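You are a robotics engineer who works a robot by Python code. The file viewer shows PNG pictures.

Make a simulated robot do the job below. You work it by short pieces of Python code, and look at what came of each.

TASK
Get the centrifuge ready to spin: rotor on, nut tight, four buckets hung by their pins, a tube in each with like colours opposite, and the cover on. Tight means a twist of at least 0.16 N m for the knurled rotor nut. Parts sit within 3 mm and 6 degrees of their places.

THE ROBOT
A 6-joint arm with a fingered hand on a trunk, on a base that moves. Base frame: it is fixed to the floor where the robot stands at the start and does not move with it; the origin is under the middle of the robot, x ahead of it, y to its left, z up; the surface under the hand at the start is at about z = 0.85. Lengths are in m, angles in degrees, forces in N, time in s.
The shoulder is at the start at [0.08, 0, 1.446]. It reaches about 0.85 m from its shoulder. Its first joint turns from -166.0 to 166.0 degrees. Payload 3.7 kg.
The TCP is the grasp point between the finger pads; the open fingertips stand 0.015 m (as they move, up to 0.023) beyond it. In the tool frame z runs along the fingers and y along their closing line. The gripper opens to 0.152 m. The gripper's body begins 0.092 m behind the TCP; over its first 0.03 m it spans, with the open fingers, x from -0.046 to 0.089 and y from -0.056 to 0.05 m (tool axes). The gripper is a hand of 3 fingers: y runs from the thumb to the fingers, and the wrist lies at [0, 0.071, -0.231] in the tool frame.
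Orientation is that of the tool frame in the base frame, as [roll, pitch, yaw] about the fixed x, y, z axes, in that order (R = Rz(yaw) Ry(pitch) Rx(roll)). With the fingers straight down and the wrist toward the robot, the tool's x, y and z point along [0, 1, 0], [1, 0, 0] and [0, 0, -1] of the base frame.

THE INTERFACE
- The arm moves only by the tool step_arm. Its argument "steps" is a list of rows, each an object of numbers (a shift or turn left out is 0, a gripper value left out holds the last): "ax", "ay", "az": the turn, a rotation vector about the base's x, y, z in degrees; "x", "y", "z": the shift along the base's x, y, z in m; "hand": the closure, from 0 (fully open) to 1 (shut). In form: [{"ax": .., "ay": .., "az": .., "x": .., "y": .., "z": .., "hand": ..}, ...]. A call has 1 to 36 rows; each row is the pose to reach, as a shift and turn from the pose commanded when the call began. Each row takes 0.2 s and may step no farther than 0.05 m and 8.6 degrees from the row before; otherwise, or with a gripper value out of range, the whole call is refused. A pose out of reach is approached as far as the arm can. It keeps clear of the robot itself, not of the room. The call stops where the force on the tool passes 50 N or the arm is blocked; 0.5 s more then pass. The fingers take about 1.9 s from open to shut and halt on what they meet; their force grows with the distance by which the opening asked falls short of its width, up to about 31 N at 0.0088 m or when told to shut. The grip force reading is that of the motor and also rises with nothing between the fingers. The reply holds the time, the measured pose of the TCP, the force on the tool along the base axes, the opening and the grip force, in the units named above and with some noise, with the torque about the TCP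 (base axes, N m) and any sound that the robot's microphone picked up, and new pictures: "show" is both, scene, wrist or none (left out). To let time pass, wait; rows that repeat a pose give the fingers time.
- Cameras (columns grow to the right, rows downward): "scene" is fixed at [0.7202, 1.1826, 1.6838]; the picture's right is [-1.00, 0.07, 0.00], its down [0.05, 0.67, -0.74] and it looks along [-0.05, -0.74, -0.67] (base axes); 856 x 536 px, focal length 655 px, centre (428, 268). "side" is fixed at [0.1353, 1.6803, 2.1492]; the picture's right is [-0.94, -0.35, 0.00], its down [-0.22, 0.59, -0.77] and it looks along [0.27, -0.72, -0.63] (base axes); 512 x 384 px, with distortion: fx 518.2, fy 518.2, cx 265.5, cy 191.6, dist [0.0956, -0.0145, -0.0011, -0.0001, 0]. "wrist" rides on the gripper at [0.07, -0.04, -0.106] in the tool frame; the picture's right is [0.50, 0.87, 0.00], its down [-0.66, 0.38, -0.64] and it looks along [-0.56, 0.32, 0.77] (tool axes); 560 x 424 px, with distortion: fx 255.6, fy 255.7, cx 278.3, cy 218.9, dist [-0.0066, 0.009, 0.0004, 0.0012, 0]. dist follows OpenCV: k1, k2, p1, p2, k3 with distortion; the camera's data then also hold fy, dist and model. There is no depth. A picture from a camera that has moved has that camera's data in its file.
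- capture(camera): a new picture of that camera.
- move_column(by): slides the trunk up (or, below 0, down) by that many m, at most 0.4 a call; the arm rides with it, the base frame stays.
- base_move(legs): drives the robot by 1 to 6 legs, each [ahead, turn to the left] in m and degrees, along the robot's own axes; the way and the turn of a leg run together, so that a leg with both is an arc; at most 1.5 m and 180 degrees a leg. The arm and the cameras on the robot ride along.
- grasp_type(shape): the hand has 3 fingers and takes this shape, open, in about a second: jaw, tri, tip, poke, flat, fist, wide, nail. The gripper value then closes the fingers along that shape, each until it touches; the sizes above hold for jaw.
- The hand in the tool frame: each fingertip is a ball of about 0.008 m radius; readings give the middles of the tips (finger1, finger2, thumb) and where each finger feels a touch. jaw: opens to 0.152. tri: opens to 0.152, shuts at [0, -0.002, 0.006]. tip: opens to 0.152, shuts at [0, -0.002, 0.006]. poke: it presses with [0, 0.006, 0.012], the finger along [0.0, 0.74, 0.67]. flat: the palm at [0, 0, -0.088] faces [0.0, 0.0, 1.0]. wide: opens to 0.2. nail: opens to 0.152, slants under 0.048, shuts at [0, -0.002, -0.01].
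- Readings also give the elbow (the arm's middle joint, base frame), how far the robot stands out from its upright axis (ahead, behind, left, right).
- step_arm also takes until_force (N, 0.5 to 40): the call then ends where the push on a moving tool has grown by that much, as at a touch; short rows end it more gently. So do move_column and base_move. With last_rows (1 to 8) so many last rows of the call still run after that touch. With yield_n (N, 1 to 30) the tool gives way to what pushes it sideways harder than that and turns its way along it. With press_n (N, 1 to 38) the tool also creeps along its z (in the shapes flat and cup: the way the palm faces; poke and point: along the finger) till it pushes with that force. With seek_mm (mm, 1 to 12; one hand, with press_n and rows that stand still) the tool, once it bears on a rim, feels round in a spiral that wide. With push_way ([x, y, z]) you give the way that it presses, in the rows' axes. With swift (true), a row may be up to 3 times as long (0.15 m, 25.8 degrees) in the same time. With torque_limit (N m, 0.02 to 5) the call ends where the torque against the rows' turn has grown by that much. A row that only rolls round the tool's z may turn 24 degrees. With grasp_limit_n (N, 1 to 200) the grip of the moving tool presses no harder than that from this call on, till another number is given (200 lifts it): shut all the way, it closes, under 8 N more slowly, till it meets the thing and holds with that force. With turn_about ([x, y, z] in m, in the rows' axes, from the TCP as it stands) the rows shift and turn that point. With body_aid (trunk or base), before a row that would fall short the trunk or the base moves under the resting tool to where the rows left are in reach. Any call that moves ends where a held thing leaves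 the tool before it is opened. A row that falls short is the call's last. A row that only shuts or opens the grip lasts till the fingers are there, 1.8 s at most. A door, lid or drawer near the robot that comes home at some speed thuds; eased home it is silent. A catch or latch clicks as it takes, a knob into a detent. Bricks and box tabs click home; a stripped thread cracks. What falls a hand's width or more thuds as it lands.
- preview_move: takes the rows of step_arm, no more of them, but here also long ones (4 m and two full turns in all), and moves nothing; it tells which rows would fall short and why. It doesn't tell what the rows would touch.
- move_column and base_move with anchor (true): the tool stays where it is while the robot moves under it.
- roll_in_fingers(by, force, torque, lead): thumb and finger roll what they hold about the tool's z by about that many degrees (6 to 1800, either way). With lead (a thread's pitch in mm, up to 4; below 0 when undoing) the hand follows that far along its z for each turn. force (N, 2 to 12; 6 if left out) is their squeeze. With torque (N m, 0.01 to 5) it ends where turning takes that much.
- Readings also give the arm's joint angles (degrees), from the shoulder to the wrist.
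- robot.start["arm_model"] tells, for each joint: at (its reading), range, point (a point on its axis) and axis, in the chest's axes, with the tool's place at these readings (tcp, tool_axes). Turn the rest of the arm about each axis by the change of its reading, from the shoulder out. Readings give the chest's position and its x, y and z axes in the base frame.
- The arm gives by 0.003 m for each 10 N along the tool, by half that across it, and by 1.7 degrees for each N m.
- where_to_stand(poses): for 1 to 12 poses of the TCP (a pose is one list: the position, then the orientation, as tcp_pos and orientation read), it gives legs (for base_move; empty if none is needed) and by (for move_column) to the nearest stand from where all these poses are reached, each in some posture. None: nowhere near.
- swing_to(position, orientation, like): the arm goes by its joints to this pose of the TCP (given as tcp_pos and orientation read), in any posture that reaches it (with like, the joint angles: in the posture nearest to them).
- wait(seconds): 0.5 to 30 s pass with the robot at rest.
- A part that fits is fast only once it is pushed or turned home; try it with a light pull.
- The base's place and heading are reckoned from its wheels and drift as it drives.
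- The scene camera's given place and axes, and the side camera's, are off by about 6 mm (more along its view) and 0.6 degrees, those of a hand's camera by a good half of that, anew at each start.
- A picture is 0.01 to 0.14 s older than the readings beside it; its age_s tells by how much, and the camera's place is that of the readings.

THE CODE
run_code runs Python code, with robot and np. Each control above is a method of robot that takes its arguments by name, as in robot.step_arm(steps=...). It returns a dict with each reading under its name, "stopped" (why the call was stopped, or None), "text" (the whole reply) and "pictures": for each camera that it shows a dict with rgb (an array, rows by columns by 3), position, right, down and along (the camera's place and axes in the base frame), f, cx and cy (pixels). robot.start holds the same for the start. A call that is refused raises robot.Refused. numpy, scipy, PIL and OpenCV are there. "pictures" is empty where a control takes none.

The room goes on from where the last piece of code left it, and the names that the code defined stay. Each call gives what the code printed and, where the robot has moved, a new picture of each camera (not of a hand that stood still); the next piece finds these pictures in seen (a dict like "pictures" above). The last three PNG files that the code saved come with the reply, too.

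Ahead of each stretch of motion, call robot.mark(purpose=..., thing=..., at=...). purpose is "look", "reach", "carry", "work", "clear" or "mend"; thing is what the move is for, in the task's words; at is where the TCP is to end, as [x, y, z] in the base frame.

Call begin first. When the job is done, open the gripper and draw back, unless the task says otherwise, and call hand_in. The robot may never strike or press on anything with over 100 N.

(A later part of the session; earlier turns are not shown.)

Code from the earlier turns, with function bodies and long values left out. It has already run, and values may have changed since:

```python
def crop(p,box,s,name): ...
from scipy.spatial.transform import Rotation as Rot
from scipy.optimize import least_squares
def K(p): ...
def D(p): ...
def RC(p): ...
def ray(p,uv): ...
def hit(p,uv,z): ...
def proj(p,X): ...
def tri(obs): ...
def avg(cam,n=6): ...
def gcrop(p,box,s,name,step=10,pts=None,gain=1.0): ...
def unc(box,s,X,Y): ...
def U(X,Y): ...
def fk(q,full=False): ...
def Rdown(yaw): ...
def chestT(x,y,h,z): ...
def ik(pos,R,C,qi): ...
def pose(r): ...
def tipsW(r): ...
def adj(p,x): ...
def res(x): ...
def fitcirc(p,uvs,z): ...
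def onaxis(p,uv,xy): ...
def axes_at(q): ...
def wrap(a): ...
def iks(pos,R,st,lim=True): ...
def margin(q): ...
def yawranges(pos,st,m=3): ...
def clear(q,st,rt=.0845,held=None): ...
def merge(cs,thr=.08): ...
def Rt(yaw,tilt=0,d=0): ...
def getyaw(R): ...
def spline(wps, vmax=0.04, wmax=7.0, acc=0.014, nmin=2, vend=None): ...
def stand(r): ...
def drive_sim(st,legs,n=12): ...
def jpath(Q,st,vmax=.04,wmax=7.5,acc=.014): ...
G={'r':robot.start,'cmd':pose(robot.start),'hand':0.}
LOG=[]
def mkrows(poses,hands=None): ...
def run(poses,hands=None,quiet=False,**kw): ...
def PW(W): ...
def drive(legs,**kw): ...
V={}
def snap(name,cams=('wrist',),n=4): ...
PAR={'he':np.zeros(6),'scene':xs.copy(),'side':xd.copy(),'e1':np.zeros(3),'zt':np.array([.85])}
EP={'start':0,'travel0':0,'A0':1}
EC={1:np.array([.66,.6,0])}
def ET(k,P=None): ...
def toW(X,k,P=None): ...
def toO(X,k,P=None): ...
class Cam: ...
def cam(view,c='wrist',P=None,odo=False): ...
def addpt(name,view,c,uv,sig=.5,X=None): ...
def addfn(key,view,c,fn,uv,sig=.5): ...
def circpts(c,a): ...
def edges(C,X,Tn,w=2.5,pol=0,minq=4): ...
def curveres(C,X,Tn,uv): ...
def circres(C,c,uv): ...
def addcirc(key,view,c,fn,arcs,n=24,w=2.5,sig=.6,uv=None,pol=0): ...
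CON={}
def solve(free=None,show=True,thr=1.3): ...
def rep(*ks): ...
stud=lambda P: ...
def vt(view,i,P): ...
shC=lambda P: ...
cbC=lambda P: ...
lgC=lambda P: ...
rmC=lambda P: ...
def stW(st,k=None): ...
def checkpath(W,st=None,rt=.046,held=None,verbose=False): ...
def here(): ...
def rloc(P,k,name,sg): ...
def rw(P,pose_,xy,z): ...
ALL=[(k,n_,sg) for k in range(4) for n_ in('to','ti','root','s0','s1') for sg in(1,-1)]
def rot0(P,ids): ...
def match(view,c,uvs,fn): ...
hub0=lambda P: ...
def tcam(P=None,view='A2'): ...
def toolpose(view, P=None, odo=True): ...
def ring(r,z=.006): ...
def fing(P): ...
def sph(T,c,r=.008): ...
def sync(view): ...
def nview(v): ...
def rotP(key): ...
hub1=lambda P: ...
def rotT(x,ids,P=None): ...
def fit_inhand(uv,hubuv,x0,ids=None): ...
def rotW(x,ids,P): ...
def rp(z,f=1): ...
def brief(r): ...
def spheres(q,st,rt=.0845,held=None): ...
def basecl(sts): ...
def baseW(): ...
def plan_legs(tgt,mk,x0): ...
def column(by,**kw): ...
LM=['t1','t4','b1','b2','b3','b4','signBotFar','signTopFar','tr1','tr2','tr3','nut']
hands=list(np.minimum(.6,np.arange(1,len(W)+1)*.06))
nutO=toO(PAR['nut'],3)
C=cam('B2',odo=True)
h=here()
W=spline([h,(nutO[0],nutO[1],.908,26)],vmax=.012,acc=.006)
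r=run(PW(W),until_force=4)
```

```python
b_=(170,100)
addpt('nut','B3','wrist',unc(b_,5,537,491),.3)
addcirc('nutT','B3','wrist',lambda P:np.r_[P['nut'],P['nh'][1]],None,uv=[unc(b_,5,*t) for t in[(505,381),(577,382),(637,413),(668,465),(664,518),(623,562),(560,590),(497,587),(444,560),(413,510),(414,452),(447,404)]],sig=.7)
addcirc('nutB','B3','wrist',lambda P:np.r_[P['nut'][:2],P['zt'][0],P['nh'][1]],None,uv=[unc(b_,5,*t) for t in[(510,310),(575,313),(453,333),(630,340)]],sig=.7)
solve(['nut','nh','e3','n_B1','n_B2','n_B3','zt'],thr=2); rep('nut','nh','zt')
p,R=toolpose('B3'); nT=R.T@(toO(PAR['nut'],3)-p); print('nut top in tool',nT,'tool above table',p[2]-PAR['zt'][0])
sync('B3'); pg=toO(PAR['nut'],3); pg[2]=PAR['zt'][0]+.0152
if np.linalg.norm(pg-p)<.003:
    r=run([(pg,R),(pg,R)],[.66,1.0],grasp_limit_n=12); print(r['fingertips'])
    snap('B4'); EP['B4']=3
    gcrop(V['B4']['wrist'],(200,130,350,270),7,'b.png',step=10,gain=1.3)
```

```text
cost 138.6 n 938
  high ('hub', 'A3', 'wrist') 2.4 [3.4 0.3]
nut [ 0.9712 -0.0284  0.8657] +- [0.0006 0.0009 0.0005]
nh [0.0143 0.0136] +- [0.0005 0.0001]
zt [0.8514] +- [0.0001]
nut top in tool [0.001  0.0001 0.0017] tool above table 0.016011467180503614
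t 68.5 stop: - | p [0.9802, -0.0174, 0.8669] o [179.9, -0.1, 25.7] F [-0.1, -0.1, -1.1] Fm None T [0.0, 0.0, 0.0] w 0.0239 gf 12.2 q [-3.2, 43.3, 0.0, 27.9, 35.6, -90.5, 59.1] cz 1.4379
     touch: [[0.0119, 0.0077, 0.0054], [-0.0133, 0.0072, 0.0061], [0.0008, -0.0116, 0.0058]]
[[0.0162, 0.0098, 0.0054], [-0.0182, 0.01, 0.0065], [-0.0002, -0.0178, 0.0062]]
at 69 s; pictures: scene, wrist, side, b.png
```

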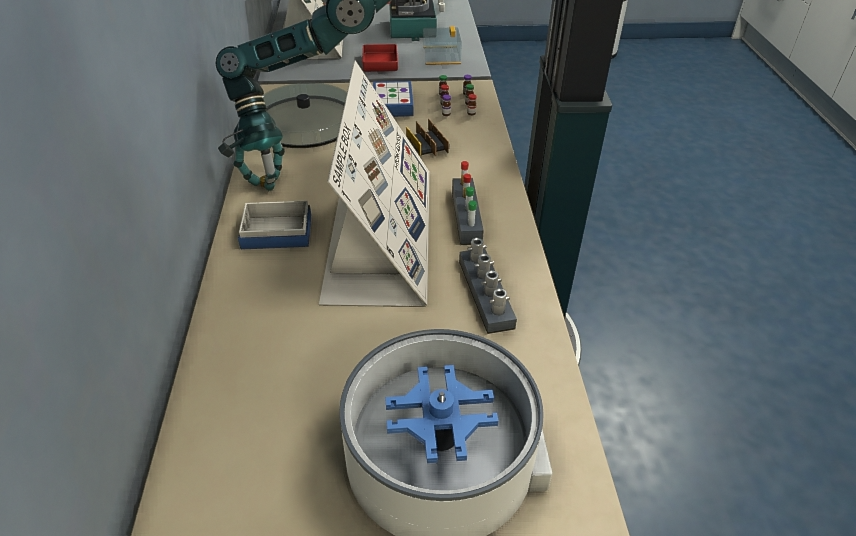

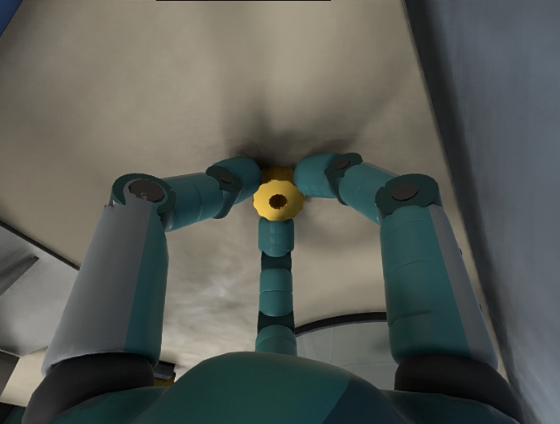

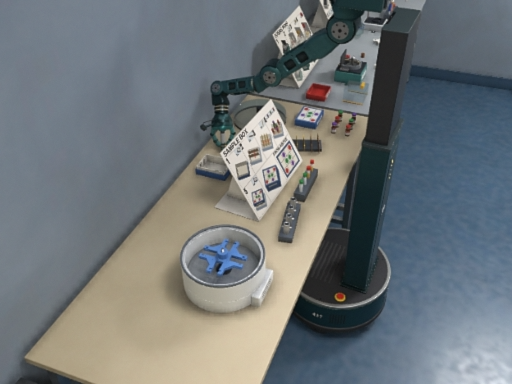

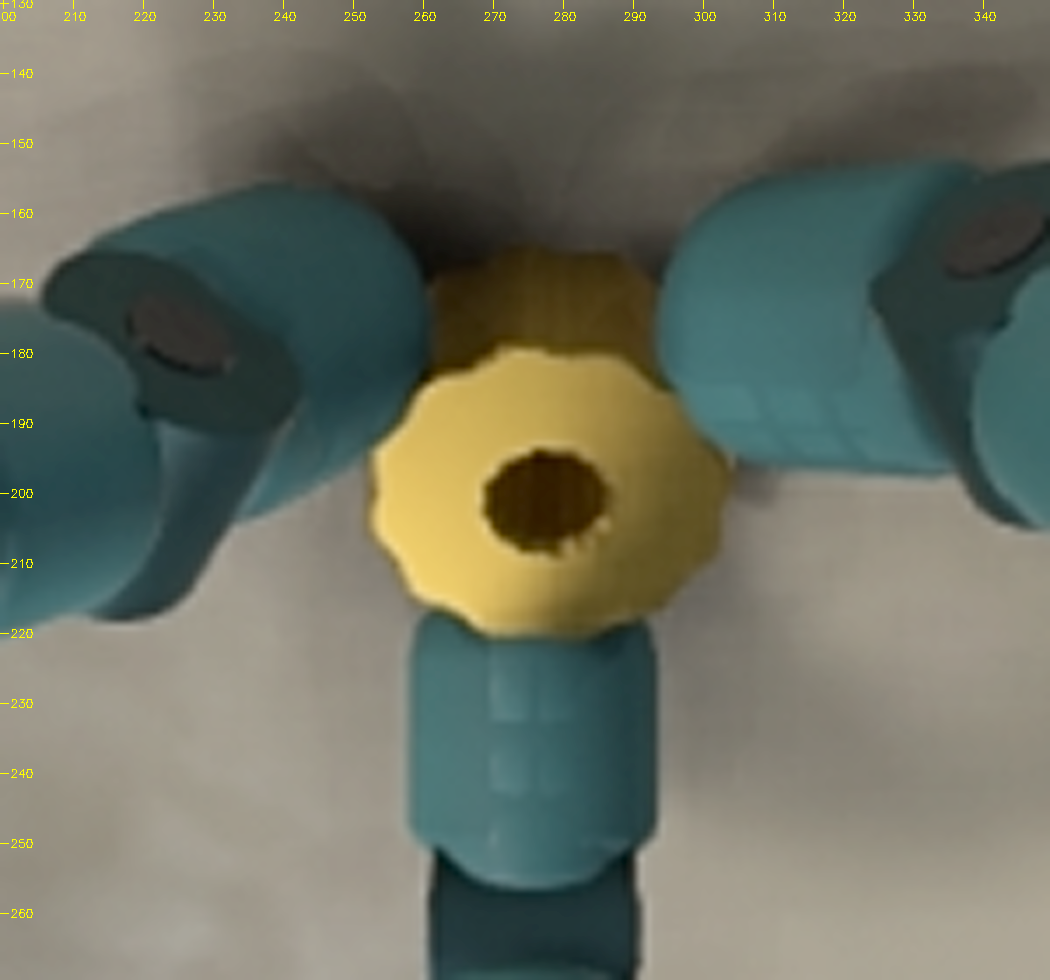

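```python
sp=PAR['sp']
pts={'nut':(*sp,1.0),'N':(sp[0],sp[1]+.062,.98),'Nup':(sp[0],sp[1]+.062,1.075),'S':(sp[0],sp[1]-.062,.98),'Sup':(sp[0],sp[1]-.062,1.075),'E':(sp[0]+.062,sp[1],.98),'Eup':(sp[0]+.062,sp[1],1.075),'W':(sp[0]-.062,sp[1],.98),'Wup':(sp[0]-.062,sp[1],1.075),'b4':(.533,.41,.917),'b4up':(.533,.41,.99),'b1':(.553,.273,.917),'b1up':(.553,.273,.99),'t1':(.549,.044,.935),'t4':(.551,.18,.935),'t4up':(.551,.18,1.0)}
for st in[(.166,.477,-60,1.478),(.13,.44,-60,1.478)]:
    print(st)
    for k,v in pts.items(): print('  ',k,yawranges(v,st))
legsA,stsA=plan_legs(np.array([.15,.47,-60]),lambda x:[[x[0],-92],[x[1],x[2]]],[-.33,-.36,37])
sync('B4'); h=here(); h[2]+=.04
W=spline([h,(.962,-.05,.925,19),(.925,-.18,.965,-10),(.86,-.25,1.015,-50),(.79,-.255,1.05,-78)],vmax=.04)
st=(*stand(G['r'])[:3],1.478); qs=checkpath(W,st=st,rt=.02); print(qs[-1],merge([clear(qs[-1],(*s_[:3],1.478),.02) for s_ in stsA],.1))
```

```text
(0.166, 0.477, -60, 1.478)
   nut [[-170, -70], [-50, 50]]
   N [[-130, -65], [-45, 20]]
   Nup [[-160, -65], [-40, 50]]
   S [[-180, -75], [-55, 65], [165, 175]]
   Sup [[-150, -80], [-50, 20]]
   E [[-120, -75], [-55, -5]]
   Eup [[-150, -75], [-50, 25]]
   W [[-165, -70], [-45, 55]]
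   Wup [[-135, -70], [-40, 25]]
   b4 [[-180, -100], [-80, 10], [170, 175]]
   b4up [[-170, -100], [-80, -10]]
   b1 [[-180, -120], [-100, -5], [140, 175]]
   b1up [[-180, -125], [-100, -25], [165, 175]]
   t1 [[-180, -145], [-125, -40], [125, 175]]
   t4 [[-180, -135], [-115, -15], [125, 175]]
   t4up [[-180, -135], [-110, -35], [145, 175]]
(0.13, 0.44, -60, 1.478)
   nut [[-130, -70], [-50, 10]]
   N [[-75, -65], [-45, -30]]
   Nup [[-115, -65], [-40, 10]]
   S [[-150, -75], [-55, 20]]
   Sup [[-180, -75], [-50, 55]]
   E []
   Eup [[-110, -70], [-50, -15]]
   W [[-160, -65], [-45, 50]]
   Wup [[-150, -70], [-40, 40]]
   b4 [[-180, -95], [-75, 25], [170, 175]]
   b4up [[-170, -95], [-70, 0]]
   b1 [[-180, -115], [-95, 10], [140, 175]]
   b1up [[-180, -115], [-90, -15], [165, 175]]
   t1 [[-180, -140], [-120, -35], [130, 175]]
   t4 [[-180, -125], [-105, 0], [130, 175]]
   t4up [[-180, -130], [-105, -25], [150, 175]]
[[-0.345, -92.0], [-0.344, 34.8]] [  0.15    0.47  -60.007   1.438] (0.05, 0.046)
18 rows; qmin [  -2.    3.    0.   35.   32. -107.   62.] qmax [ 39.  40.   0. 127.  42. -94. 141.] maxstep 13.0
{'sign': (0.041, 'elbow'), 'wall': (0.019, 'wrist'), 'table': (0.045, 'tip'), 'box': (0.048, 'tip'), 'cover': (0.048, 'tip')}
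[  39.2529    2.9933    0.      127.0569   31.9189 -101.6039  141.0045] {'column': (0.088, 'upper')}
at 69 s; pictures: none, as the robot has not moved
```

```python
robot.mark(purpose='carry',thing='rotor nut',at=[.655,.67,1.012])
column(.040)
h=here(); W=spline([h,(.962,-.05,.925,19),(.925,-.18,.965,-10),(.86,-.25,1.015,-50),(.79,-.255,1.05,-76)],vmax=.04)
r=run(PW(W)); print(r['fingertips'])
legsA,stsA=plan_legs(np.array([.19,.485,-60]),lambda x:[[x[0],-89],[x[1],x[2]]],[-.33,-.36,37])
print(merge([clear(np.array(r['joint angles']),s_,.02) for s_ in stsA],.1))
```

```text
t 69.6 stop: - | p [0.9819, -0.0168, 0.9064] o [179.9, -0.1, 25.7] F [0.4, -0.6, -0.5] Fm None T [0.02, -0.03, 0.0] w 0.0239 gf 11.8 q [-3.2, 43.2, 0.0, 28.4, 35.6, -90.7, 59.2] cz 1.4776
     touch: [[0.0112, 0.0082, 0.0047], [-0.0128, 0.008, 0.0057], [0.0011, -0.012, 0.0062]]
t 73.7 stop: - | p [0.7877, -0.2556, 1.0495] o [-180.0, 0.0, -75.9] F [0.1, 0.8, -1.2] Fm None T [-0.01, -0.01, 0.02] w 0.0237 gf 12.2 q [39.7, 3.3, 0.0, 126.9, 33.2, -102.7, 139.4] cz 1.4776
     touch: [[0.0118, 0.0081, 0.0054], [-0.0133, 0.0079, 0.0061], [0.0004, -0.0121, 0.0056]]
[[0.0162, 0.0098, 0.0054], [-0.0182, 0.01, 0.0065], [-0.0002, -0.0178, 0.0062]]
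[[-0.207, -89.0], [-0.461, 31.8]] [  0.19    0.486 -60.007   1.478] (-0.014, 0.043)
{'column': (0.088, 'upper')}
at 74 s; pictures: scene, wrist, side
```

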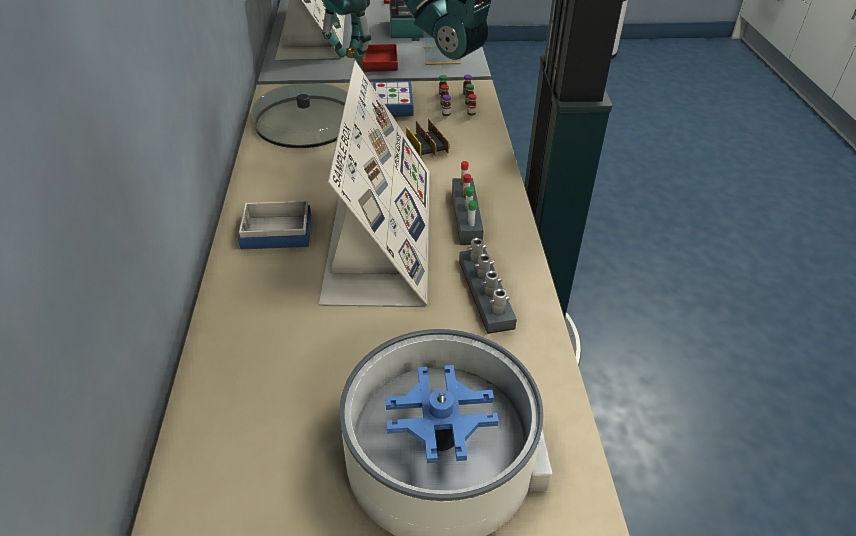

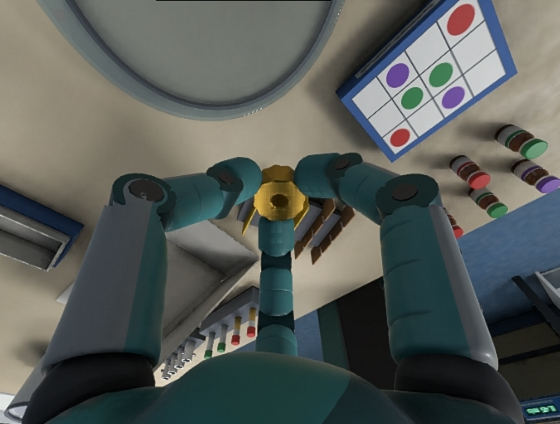

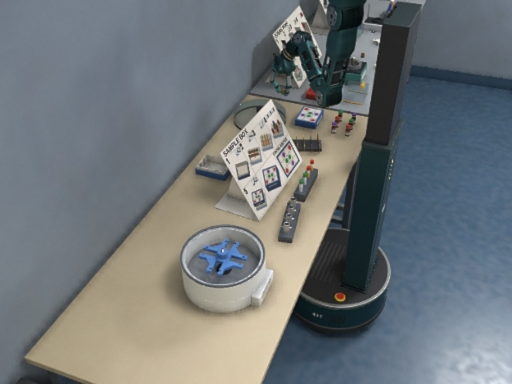

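```python
legsA,stsA=plan_legs(np.array([.185,.485,-60]),lambda x:[[-.39,x[0]],[x[1],x[2]]],[-98,-.33,40])
print(merge([clear(np.array(r['joint angles']),s_,.02) for s_ in stsA],.1))
def newep(k,sig):
    PAR['e%d'%k]=PAR['e%d'%(k-1)].copy(); EC[k]=EC[1].copy(); CON['e%d'%k]=lambda P:(P['e%d'%k]-P['e%d'%(k-1)])/sig; G['ep']=k
def view(name,cams=('wrist',),n=4):
    snap(name,cams,n); EP[name]=G['ep']; nview(name)
if basecl(stsA)[0]>=.04:
    r=drive(legsA); newep(4,np.array([.02,.02,.03])); view('C0',('wrist','scene','side')); print(baseW())
    gcrop(V['C0']['wrist'],(0,0,560,424),2,'b.png',step=40,pts=cam('C0').proj([PAR[k] for k in LM]))
```

```text
[[-0.39, -101.9], [-0.314, 44.7]] [  0.185   0.485 -60.007   1.478] (0.023, 0.047)
{'column': (0.088, 'upper')}
at 74 s; pictures: none, as the robot has not moved
```

```python
legsA,stsA=plan_legs(np.array([.185,.485,-60]),lambda x:[[-.32,-87],[x[0],0],[x[1],x[2]]],[-.25,-.12,30])
print(merge([clear(np.array(r['joint angles']),s_,.02) for s_ in stsA],.1))
if basecl(stsA)[0]>=.04:
    r=drive(legsA); newep(4,np.array([.02,.02,.03])); view('C0',('wrist','scene','side')); print(baseW())
    gcrop(V['C0']['wrist'],(0,0,560,424),2,'b.png',step=40,pts=cam('C0').proj([PAR[k] for k in LM]))
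```

```text
[[-0.32, -87.0], [-0.216, 0.0], [-0.16, 29.8]] [  0.185   0.485 -60.007   1.478] (0.049, 0.045)
{'column': (0.088, 'upper')}
t 81.2 stop: - | p [0.2348, 0.1073, 1.0505] o [-179.9, -0.2, -133.0] F [-0.1, -0.1, -0.3] Fm None T [0.01, -0.02, 0.01] w 0.0238 gf 12.1 q [39.7, 3.2, 0.0, 126.9, 33.2, -102.6, 139.2] cz 1.478
     touch: [[0.0114, 0.008, 0.0046], [-0.0127, 0.0074, 0.0044], [0.001, -0.0123, 0.0055]]
     cut short: leg 1
base [0.1914, 0.499, -59.7]
(np.float64(0.18736883659910003), np.float64(0.49237683751783595), np.float64(-60.10669698957889), 1.478)
at 81 s; pictures: scene, wrist, side, b.png
```

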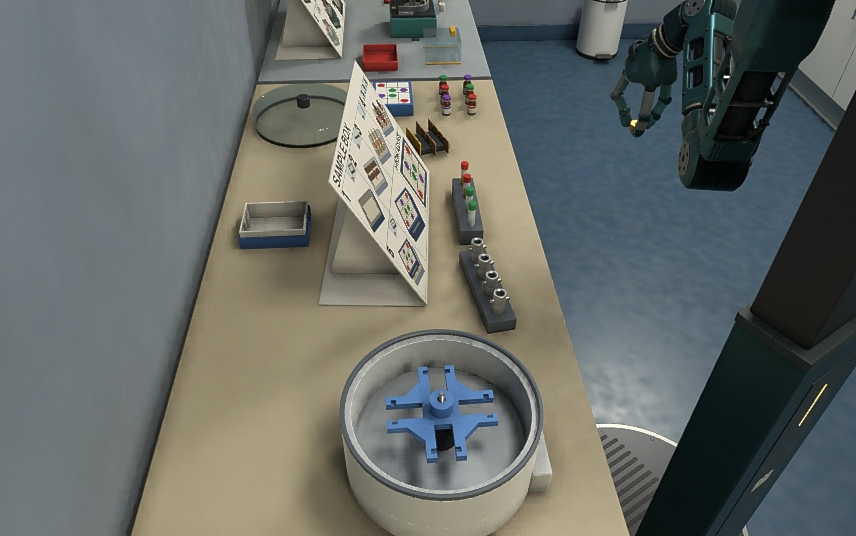

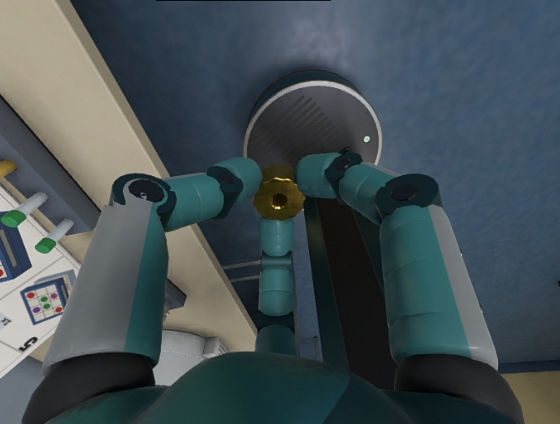

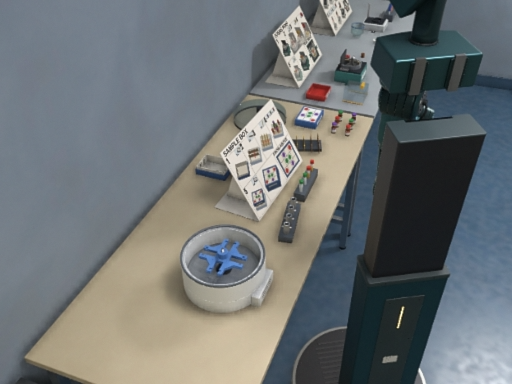

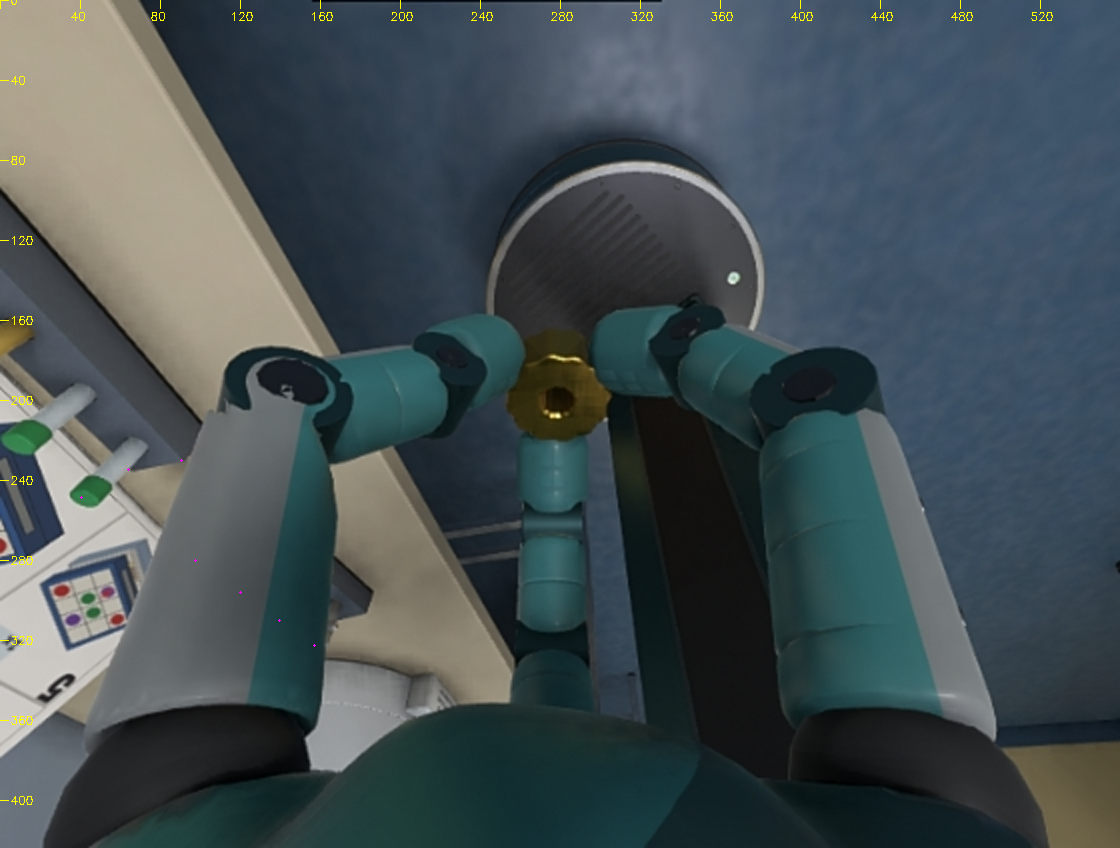

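```python
print([l for l in LOG[-1]['text'].split('\n') if 'cut' in l or 'leg' in l])
h=here(); spO=toO(stud(PAR),4); print(spO)
W=spline([h,(.40,.15,1.04,-108),(.53,.27,1.02,-75),(.575,.385,1.01,-55)],vmax=.045,wmax=8)
checkpath(W,rt=.02)
W2=spline([(.575,.385,1.01,-55),(.61,.53,1.04,-30),(spO[0],spO[1],1.04,0)],vmax=.04,vend=.008); checkpath(W2,rt=.02)
print(robot.preview_move(steps=mkrows(PW(W)+PW(W2)))['text'])
r=run(PW(W)); view('C1',('wrist','scene'))
gcrop(V['C1']['wrist'],(0,0,560,424),2,'b.png',step=40,pts=cam('C1').proj([PAR[k] for k in LM]))
```

```text
['cut short: leg 1']
[0.6581 0.6793 0.9987]
14 rows; qmin [ -43.    2.    0.  117.   30. -103.  137.] qmax [ 38.   4.   0. 127.  33. -92. 142.] maxstep 8.0
{}
12 rows; qmin [-82.   4.   0.  80.  30. -96. 121.] qmax [-45.  32.   0. 117.  36. -93. 139.] maxstep 6.0
{'bowl': (0.051, 'tip'), 'stud': (0.026, 'tip')}
every row is in reach
fingertips at the last pose, as now bent (base frame): [[0.676, 0.67, 1.035], [0.642, 0.67, 1.035], [0.659, 0.698, 1.034]]
t 84.5 stop: - | p [0.5752, 0.3852, 1.0106] o [180.0, 0.0, -55.0] F [-0.3, -1.2, -1.0] Fm None T [-0.02, -0.01, 0.04] w 0.0238 gf 8.3 q [-43.4, 3.7, 0.0, 116.6, 30.1, -92.3, 137.5] cz 1.478
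     touch: [[0.012, 0.0078, 0.005], [-0.0121, 0.0067, 0.0052], [0.0007, -0.0121, 0.0051]]
at 84 s; pictures: scene, wrist, side, b.png
```

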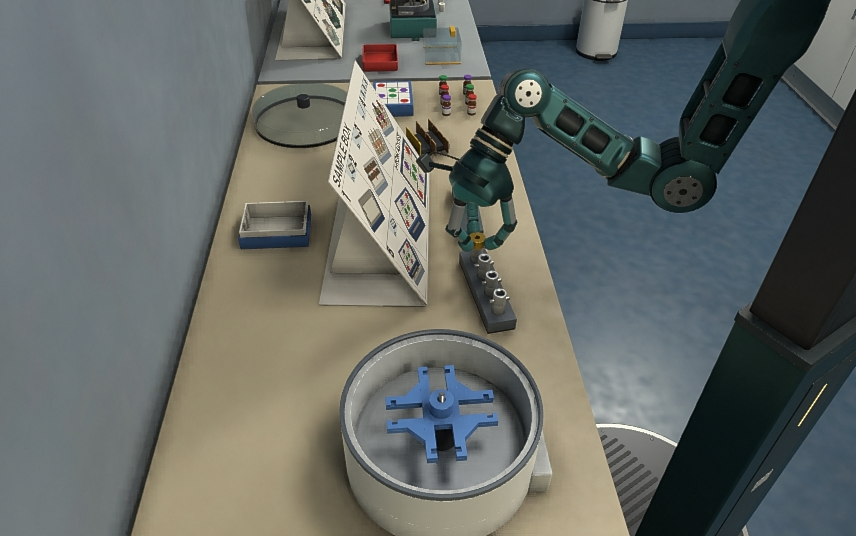

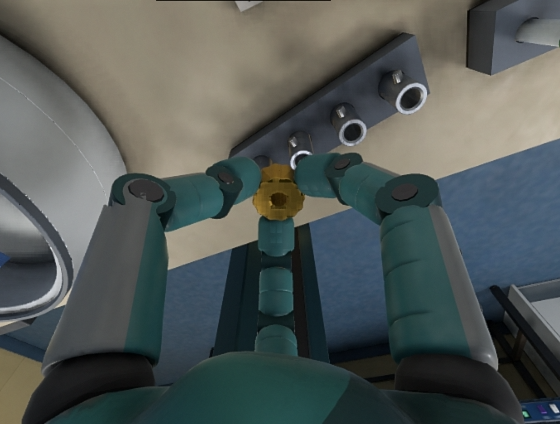

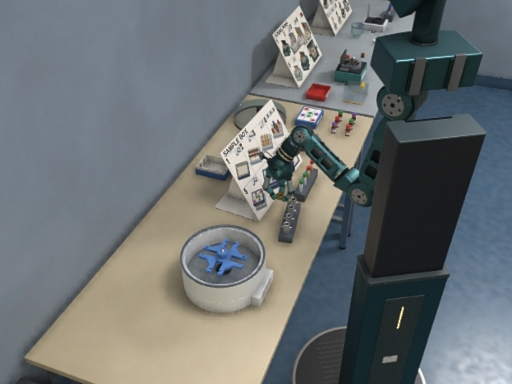

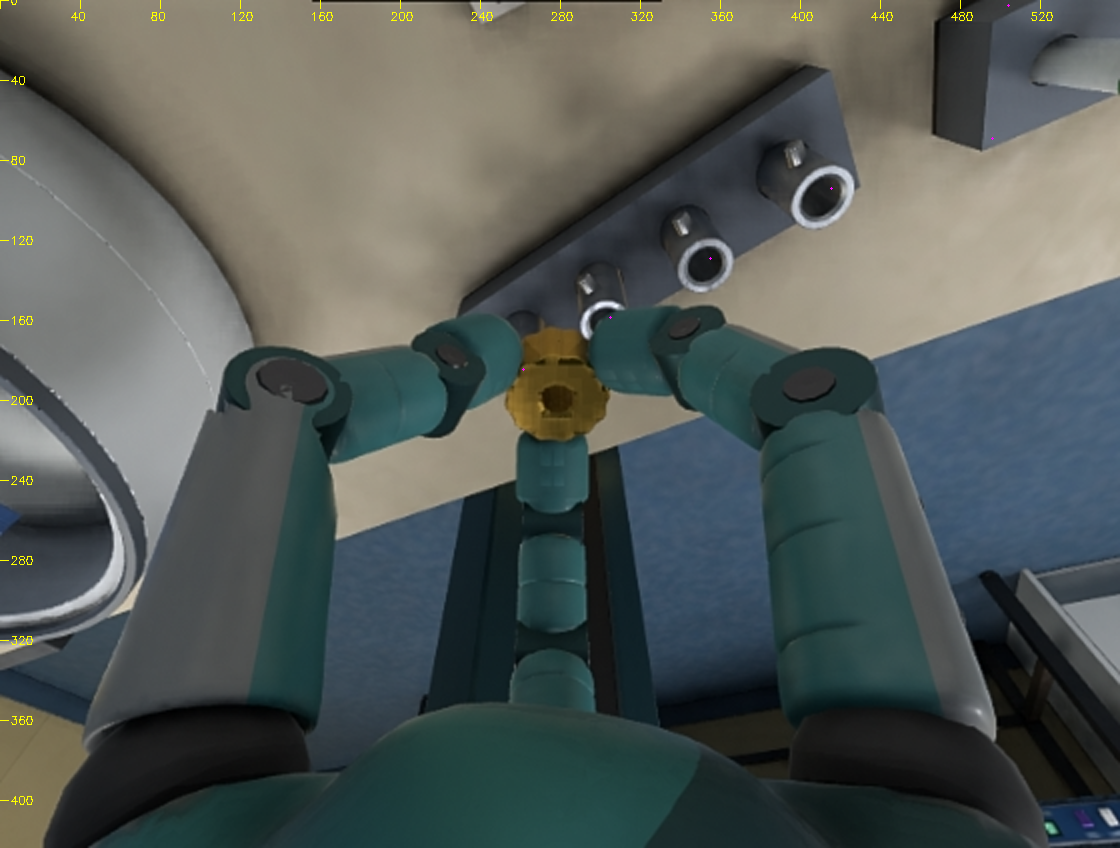

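```python
addpt('b1','C1','wrist',(411.2,98.2),.4); addpt('b2','C1','wrist',(352.6,132),.4); addpt('b3','C1','wrist',(301.5,161),.8)
addpt('tr1','C1','wrist',(491,75),.7); addpt('tr3','C1','wrist',(496,11),.7); addpt('t4','C0','wrist',(43,248),1.5)
addpt('b4','A6','wrist',(528.3,189.3),.6)
solve(['e4','n_C1','n_C0','b1','b2','b3','b4'],thr=2); rep('e4','b1','b2','b3','b4')
spO=toO(stud(PAR),4); print(spO); sync('C1')
W2=spline([here(),(.61,.53,1.04,-30),(spO[0],spO[1],1.035,0)],vmax=.04,vend=.008); checkpath(W2,rt=.02)
r=run(PW(W2)); view('C2',('wrist','scene'))
gcrop(V['C2']['wrist'],(130,0,430,280),4,'b.png',step=20,pts=np.vstack([cam('C2').proj(rotW(PAR['r8'],ALL,PAR)),cam('C2').proj(stud(PAR))]),gain=1.2)
gcrop(V['C2']['scene'],(400,340,490,430),10,'a.png',gain=1.2)
```

```text
cost 144.1 n 967
  high ('hub', 'A3', 'wrist') 2.4 [3.4 0.3]
e4 [-0.0036 -0.0121  0.0013] +- [0.0022 0.0013 0.0058]
b1 [0.553  0.2731 0.9176] +- [0.0005 0.0007 0.0007]
b2 [0.5462 0.3183 0.9175] +- [0.0005 0.0007 0.0007]
b3 [0.5395 0.3642 0.9176] +- [0.0005 0.0007 0.0007]
b4 [0.5319 0.4094 0.9176] +- [0.0007 0.0008 0.0007]
[0.6591 0.6815 0.9987]
12 rows; qmin [-83.   4.   0.  79.  30. -96. 120.] qmax [-45.  32.   0. 117.  36. -92. 139.] maxstep 7.0
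{'bowl': (0.051, 'tip'), 'stud': (0.022, 'tip')}
t 87.4 stop: - | p [0.6607, 0.6832, 1.0345] o [179.9, 0.2, 0.0] F [0.2, -0.5, -0.4] Fm None T [0.0, 0.02, 0.0] w 0.0235 gf 8.3 q [-82.5, 32.0, 0.0, 78.3, 36.4, -92.1, 120.3] cz 1.478
     touch: [[0.0114, 0.0081, 0.0049], [-0.0138, 0.0077, 0.0058], [0.0011, -0.0125, 0.0059]]
at 87 s; pictures: scene, wrist, side, b.png, a.png
```

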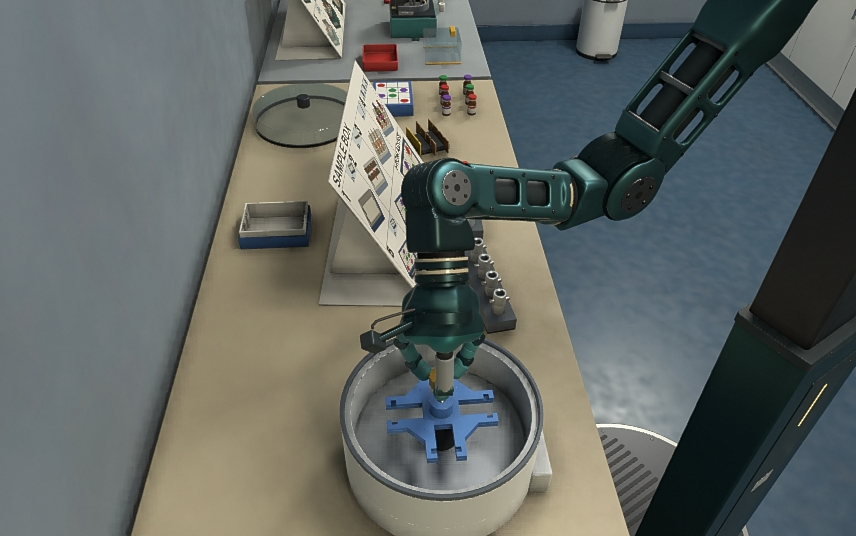

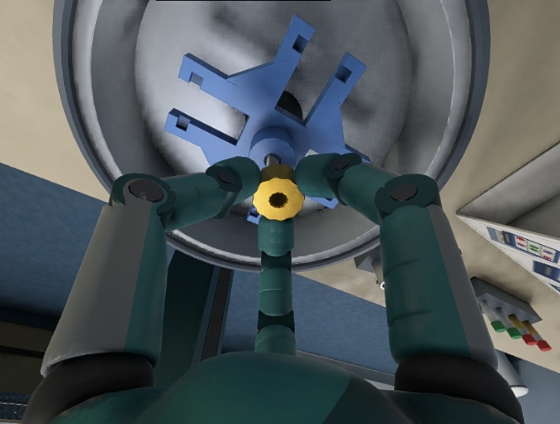

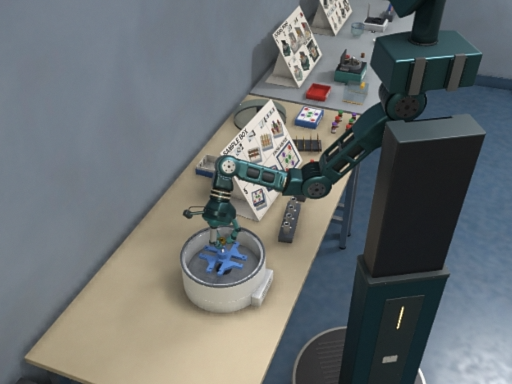

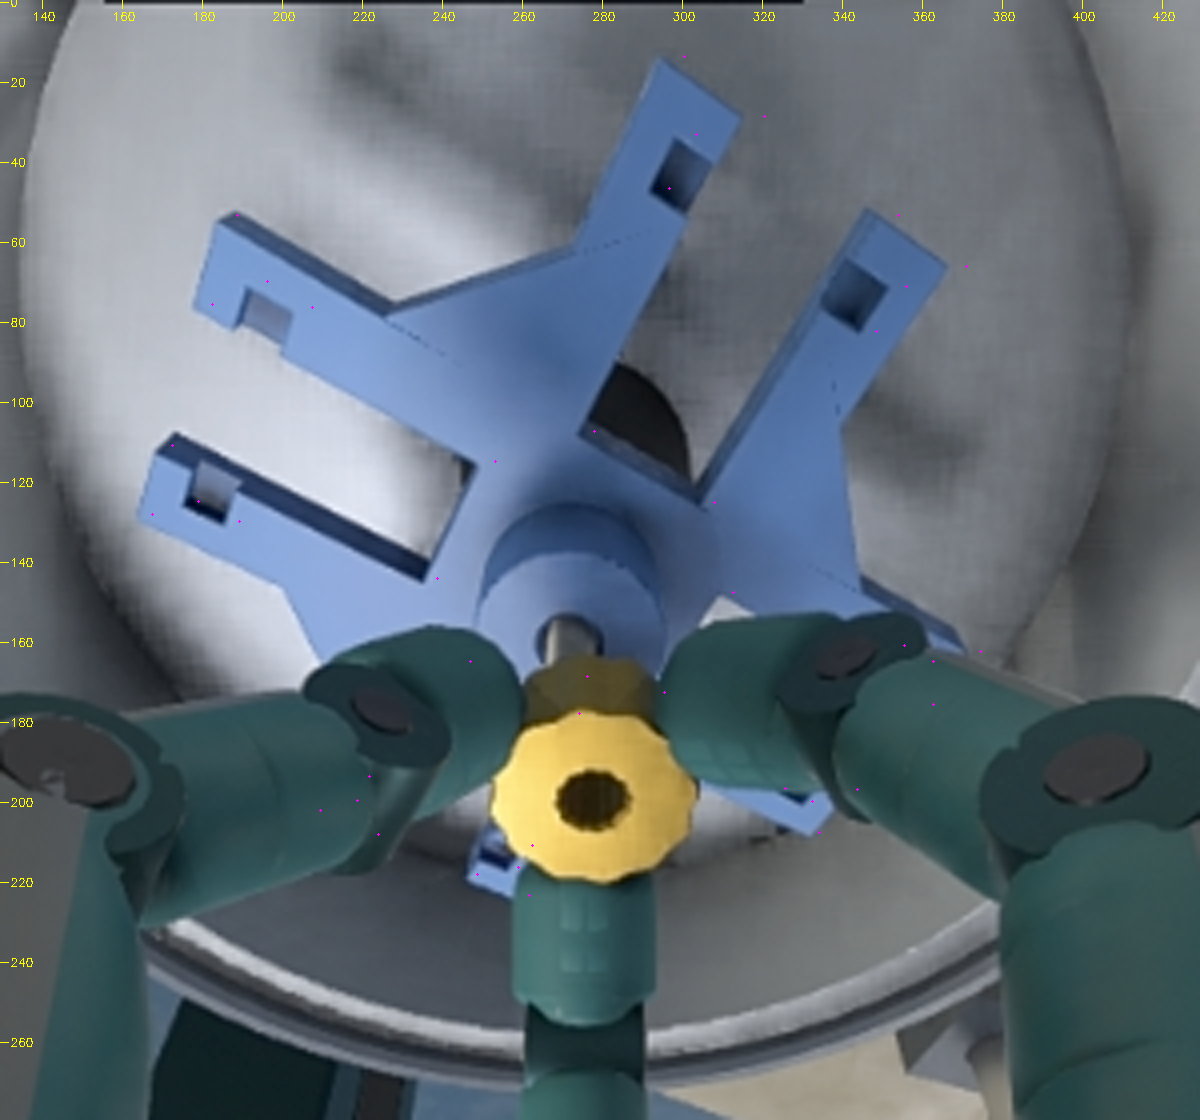

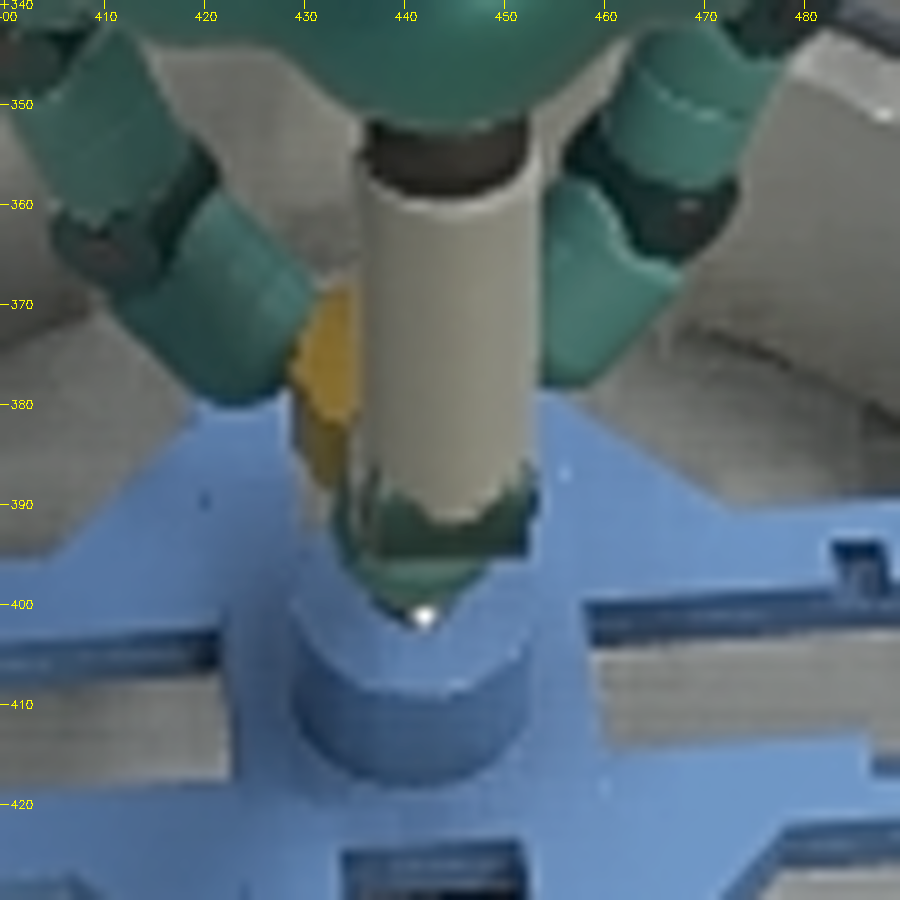

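```python
PAR['r9']=PAR['r8'].copy(); CON['r9']=lambda P:np.r_[(P['r9'][:2]-P['sp'])/.0003,(P['r9'][2]-P['r8'][2])/.0004,P['r9'][3:5]/.004]
rot9=lambda P,ids:rotW(P['r9'],ids,P)
us9=np.array([unc((360,340),7,*t) for t in[(405,192),(473,187),(591,178),(659,175),(928,350),(936,404),(960,509),(968,567),(748,812),(675,817),(543,824),(469,828),(190,625),(187,564),(182,458),(180,402),(433,441),(520,595),(647,588),(692,423),(704,524)]])
is9=match('A9','scene',us9,rot9); addfn('rot','A9','scene',lambda P:rot9(P,is9),us9,.4)
def addrot(v,uv,sig=.5,shift=(0,0)):
    ids=match(v,'wrist',uv+shift,rot9); assert len(set(ids))==len(ids),ids
    addfn('rot',v,'wrist',lambda P:rot9(P,ids),uv,sig)
uvc=np.array([unc((130,0),4,*t) for t in[(661,57),(741,118),(677,137),(650,191),(577,434),(703,506),(878,215),(947,265),(887,288),(862,332),(219,221),(192,307),(247,286),(293,311),(477,464),(424,583),(156,453),(137,518),(184,505),(223,525),(722,594),(466,880),(809,836)]])
addrot('C2',uvc,shift=(4,-.5))
addcirc('hub','C2','wrist',lambda P:np.r_[rot9(P,['hub'])[0],P['rd'][9]],None,uv=[unc((130,0),4,*t) for t in[(570,551),(510,573),(630,571),(478,625),(663,630)]])
solve(['e4','n_C2','n_C1','r9'],thr=2)
solve(thr=2); rep('he','e4','n_C2','r9','sp','spz','nh','rd')
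# nut in the tool frame
T=tcam(); ringuv=np.array([unc((130,0),4,*t) for t in[(572,712),(640,721),(684,752),(699,795),(688,843),(648,876),(597,884),(535,872),(495,833),(492,780),(523,735)]]); holeuv=unc((130,0),4,593,799)
def nutfit(ringuv,holeuv):
    s=least_squares(lambda x:np.r_[circres(T,np.r_[x,PAR['nh'][1]],ringuv)/.7,(T.proj(x)[0]-holeuv)/.3,(x[2]-.0009)/.0005],[0,0,.001],x_scale=.001); return s.x
nT=nutfit(ringuv,holeuv); print('nut top in tool',nT)
p,R=toolpose('C2'); spO=toO(stud(PAR),4); nb=p+R@(nT+[0,0,PAR['nh'][0]]); print(p,'nut bottom - stud top',nb-spO,Rot.from_matrix(R).as_euler('xyz',degrees=True))
```

```text
cost 166.7 n 1071
  high ('hub', 'A3', 'wrist') 2.4 [3.4 0.3]
cost 161.2 n 1071
  high ('hub', 'A3', 'wrist') 2.33 [3.3 0.3]
he [ 0.0007  0.0024  0.0007  0.0036 -0.0045  0.001 ] +- [0.0003 0.001  0.0011 0.0016 0.0015 0.0017]
e4 [-0.0014 -0.013  -0.0069] +- [0.0017 0.0017 0.0034]
n_C2 [-0.0003 -0.0002 -0.0005 -0.0004  0.0002 -0.0007] +- [0.0007 0.0007 0.0004 0.0015 0.0014 0.0015]
r9 [ 0.6564  0.6708  0.9663 -0.0007  0.0045  0.0117] +- [0.0018 0.0019 0.0013 0.0027 0.0035 0.0033]
sp [0.6564 0.6705] +- [0.0018 0.0019]
spz [0.9988 0.9556 0.9075] +- [0.0013 0.0013 0.0013]
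nh [0.0144 0.0137] +- [0.0005 0.0001]
rd [0.0719 0.0119 0.025  0.0241 0.0585 0.0655 0.019  0.0098 0.0204 0.0156] +- [0.0002 0.0001 0.0001 0.0001 0.0002 0.0002 0.0001 0.0004 0.0003 0.0001]
nut top in tool [0.0007 0.0009 0.0005]
[0.6599 0.6821 1.034 ] nut bottom - stud top [ 0.0034 -0.0023  0.0203] [179.9387   0.2032  -0.0947]
at 87 s; pictures: none, as the robot has not moved
```

```python
sync('C2'); Rv=Rdown(0); nbT=nT+[0,0,PAR['nh'][0]]
def npose(z,f=1):
    t=np.r_[spO[:2],z]-Rv@nbT; t[:2]=p[:2]+(t[:2]-p[:2])*f; return (t,Rv)
poses=[npose(nb[2]-.002,.35),npose(nb[2]-.006,.75),npose(nb[2]-.010)]+[npose(z) for z in np.arange(nb[2]-.0135,spO[2]-.0125,-.003)]
print('TCP z with nut bottom at stud top',npose(spO[2])[0][2])
robot.mark(purpose='carry',thing='rotor nut',at=[float(v) for v in npose(spO[2])[0]])
r=run(poses,until_force=2); view('C3',('wrist','scene'))
gcrop(V['C3']['wrist'],(200,120,350,260),7,'b.png',step=10,gain=1.2)
gcrop(V['C3']['scene'],(400,350,490,440),10,'a.png',gain=1.2)
```

```text
TCP z with nut bottom at stud top 1.0137108906848065
t 89.8 stop: stopped in row 10: the force on the tool changed by as much as was ask | p [0.6578, 0.6846, 1.007] o [-180.0, -0.3, 0.0] F [0.0, 2.0, 0.5] Fm None T [0.03, 0.01, 0.0] w 0.0248 gf 8.7 q [-83.0, 30.4, 0.0, 75.7, 36.2, -88.0, 117.8] cz 1.4784
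     touch: [[0.0127, 0.0081, 0.0054], [-0.0129, 0.0063, 0.0058], [0.0011, -0.0126, 0.0055]]
at 90 s; pictures: scene, wrist, side, b.png, a.png
```

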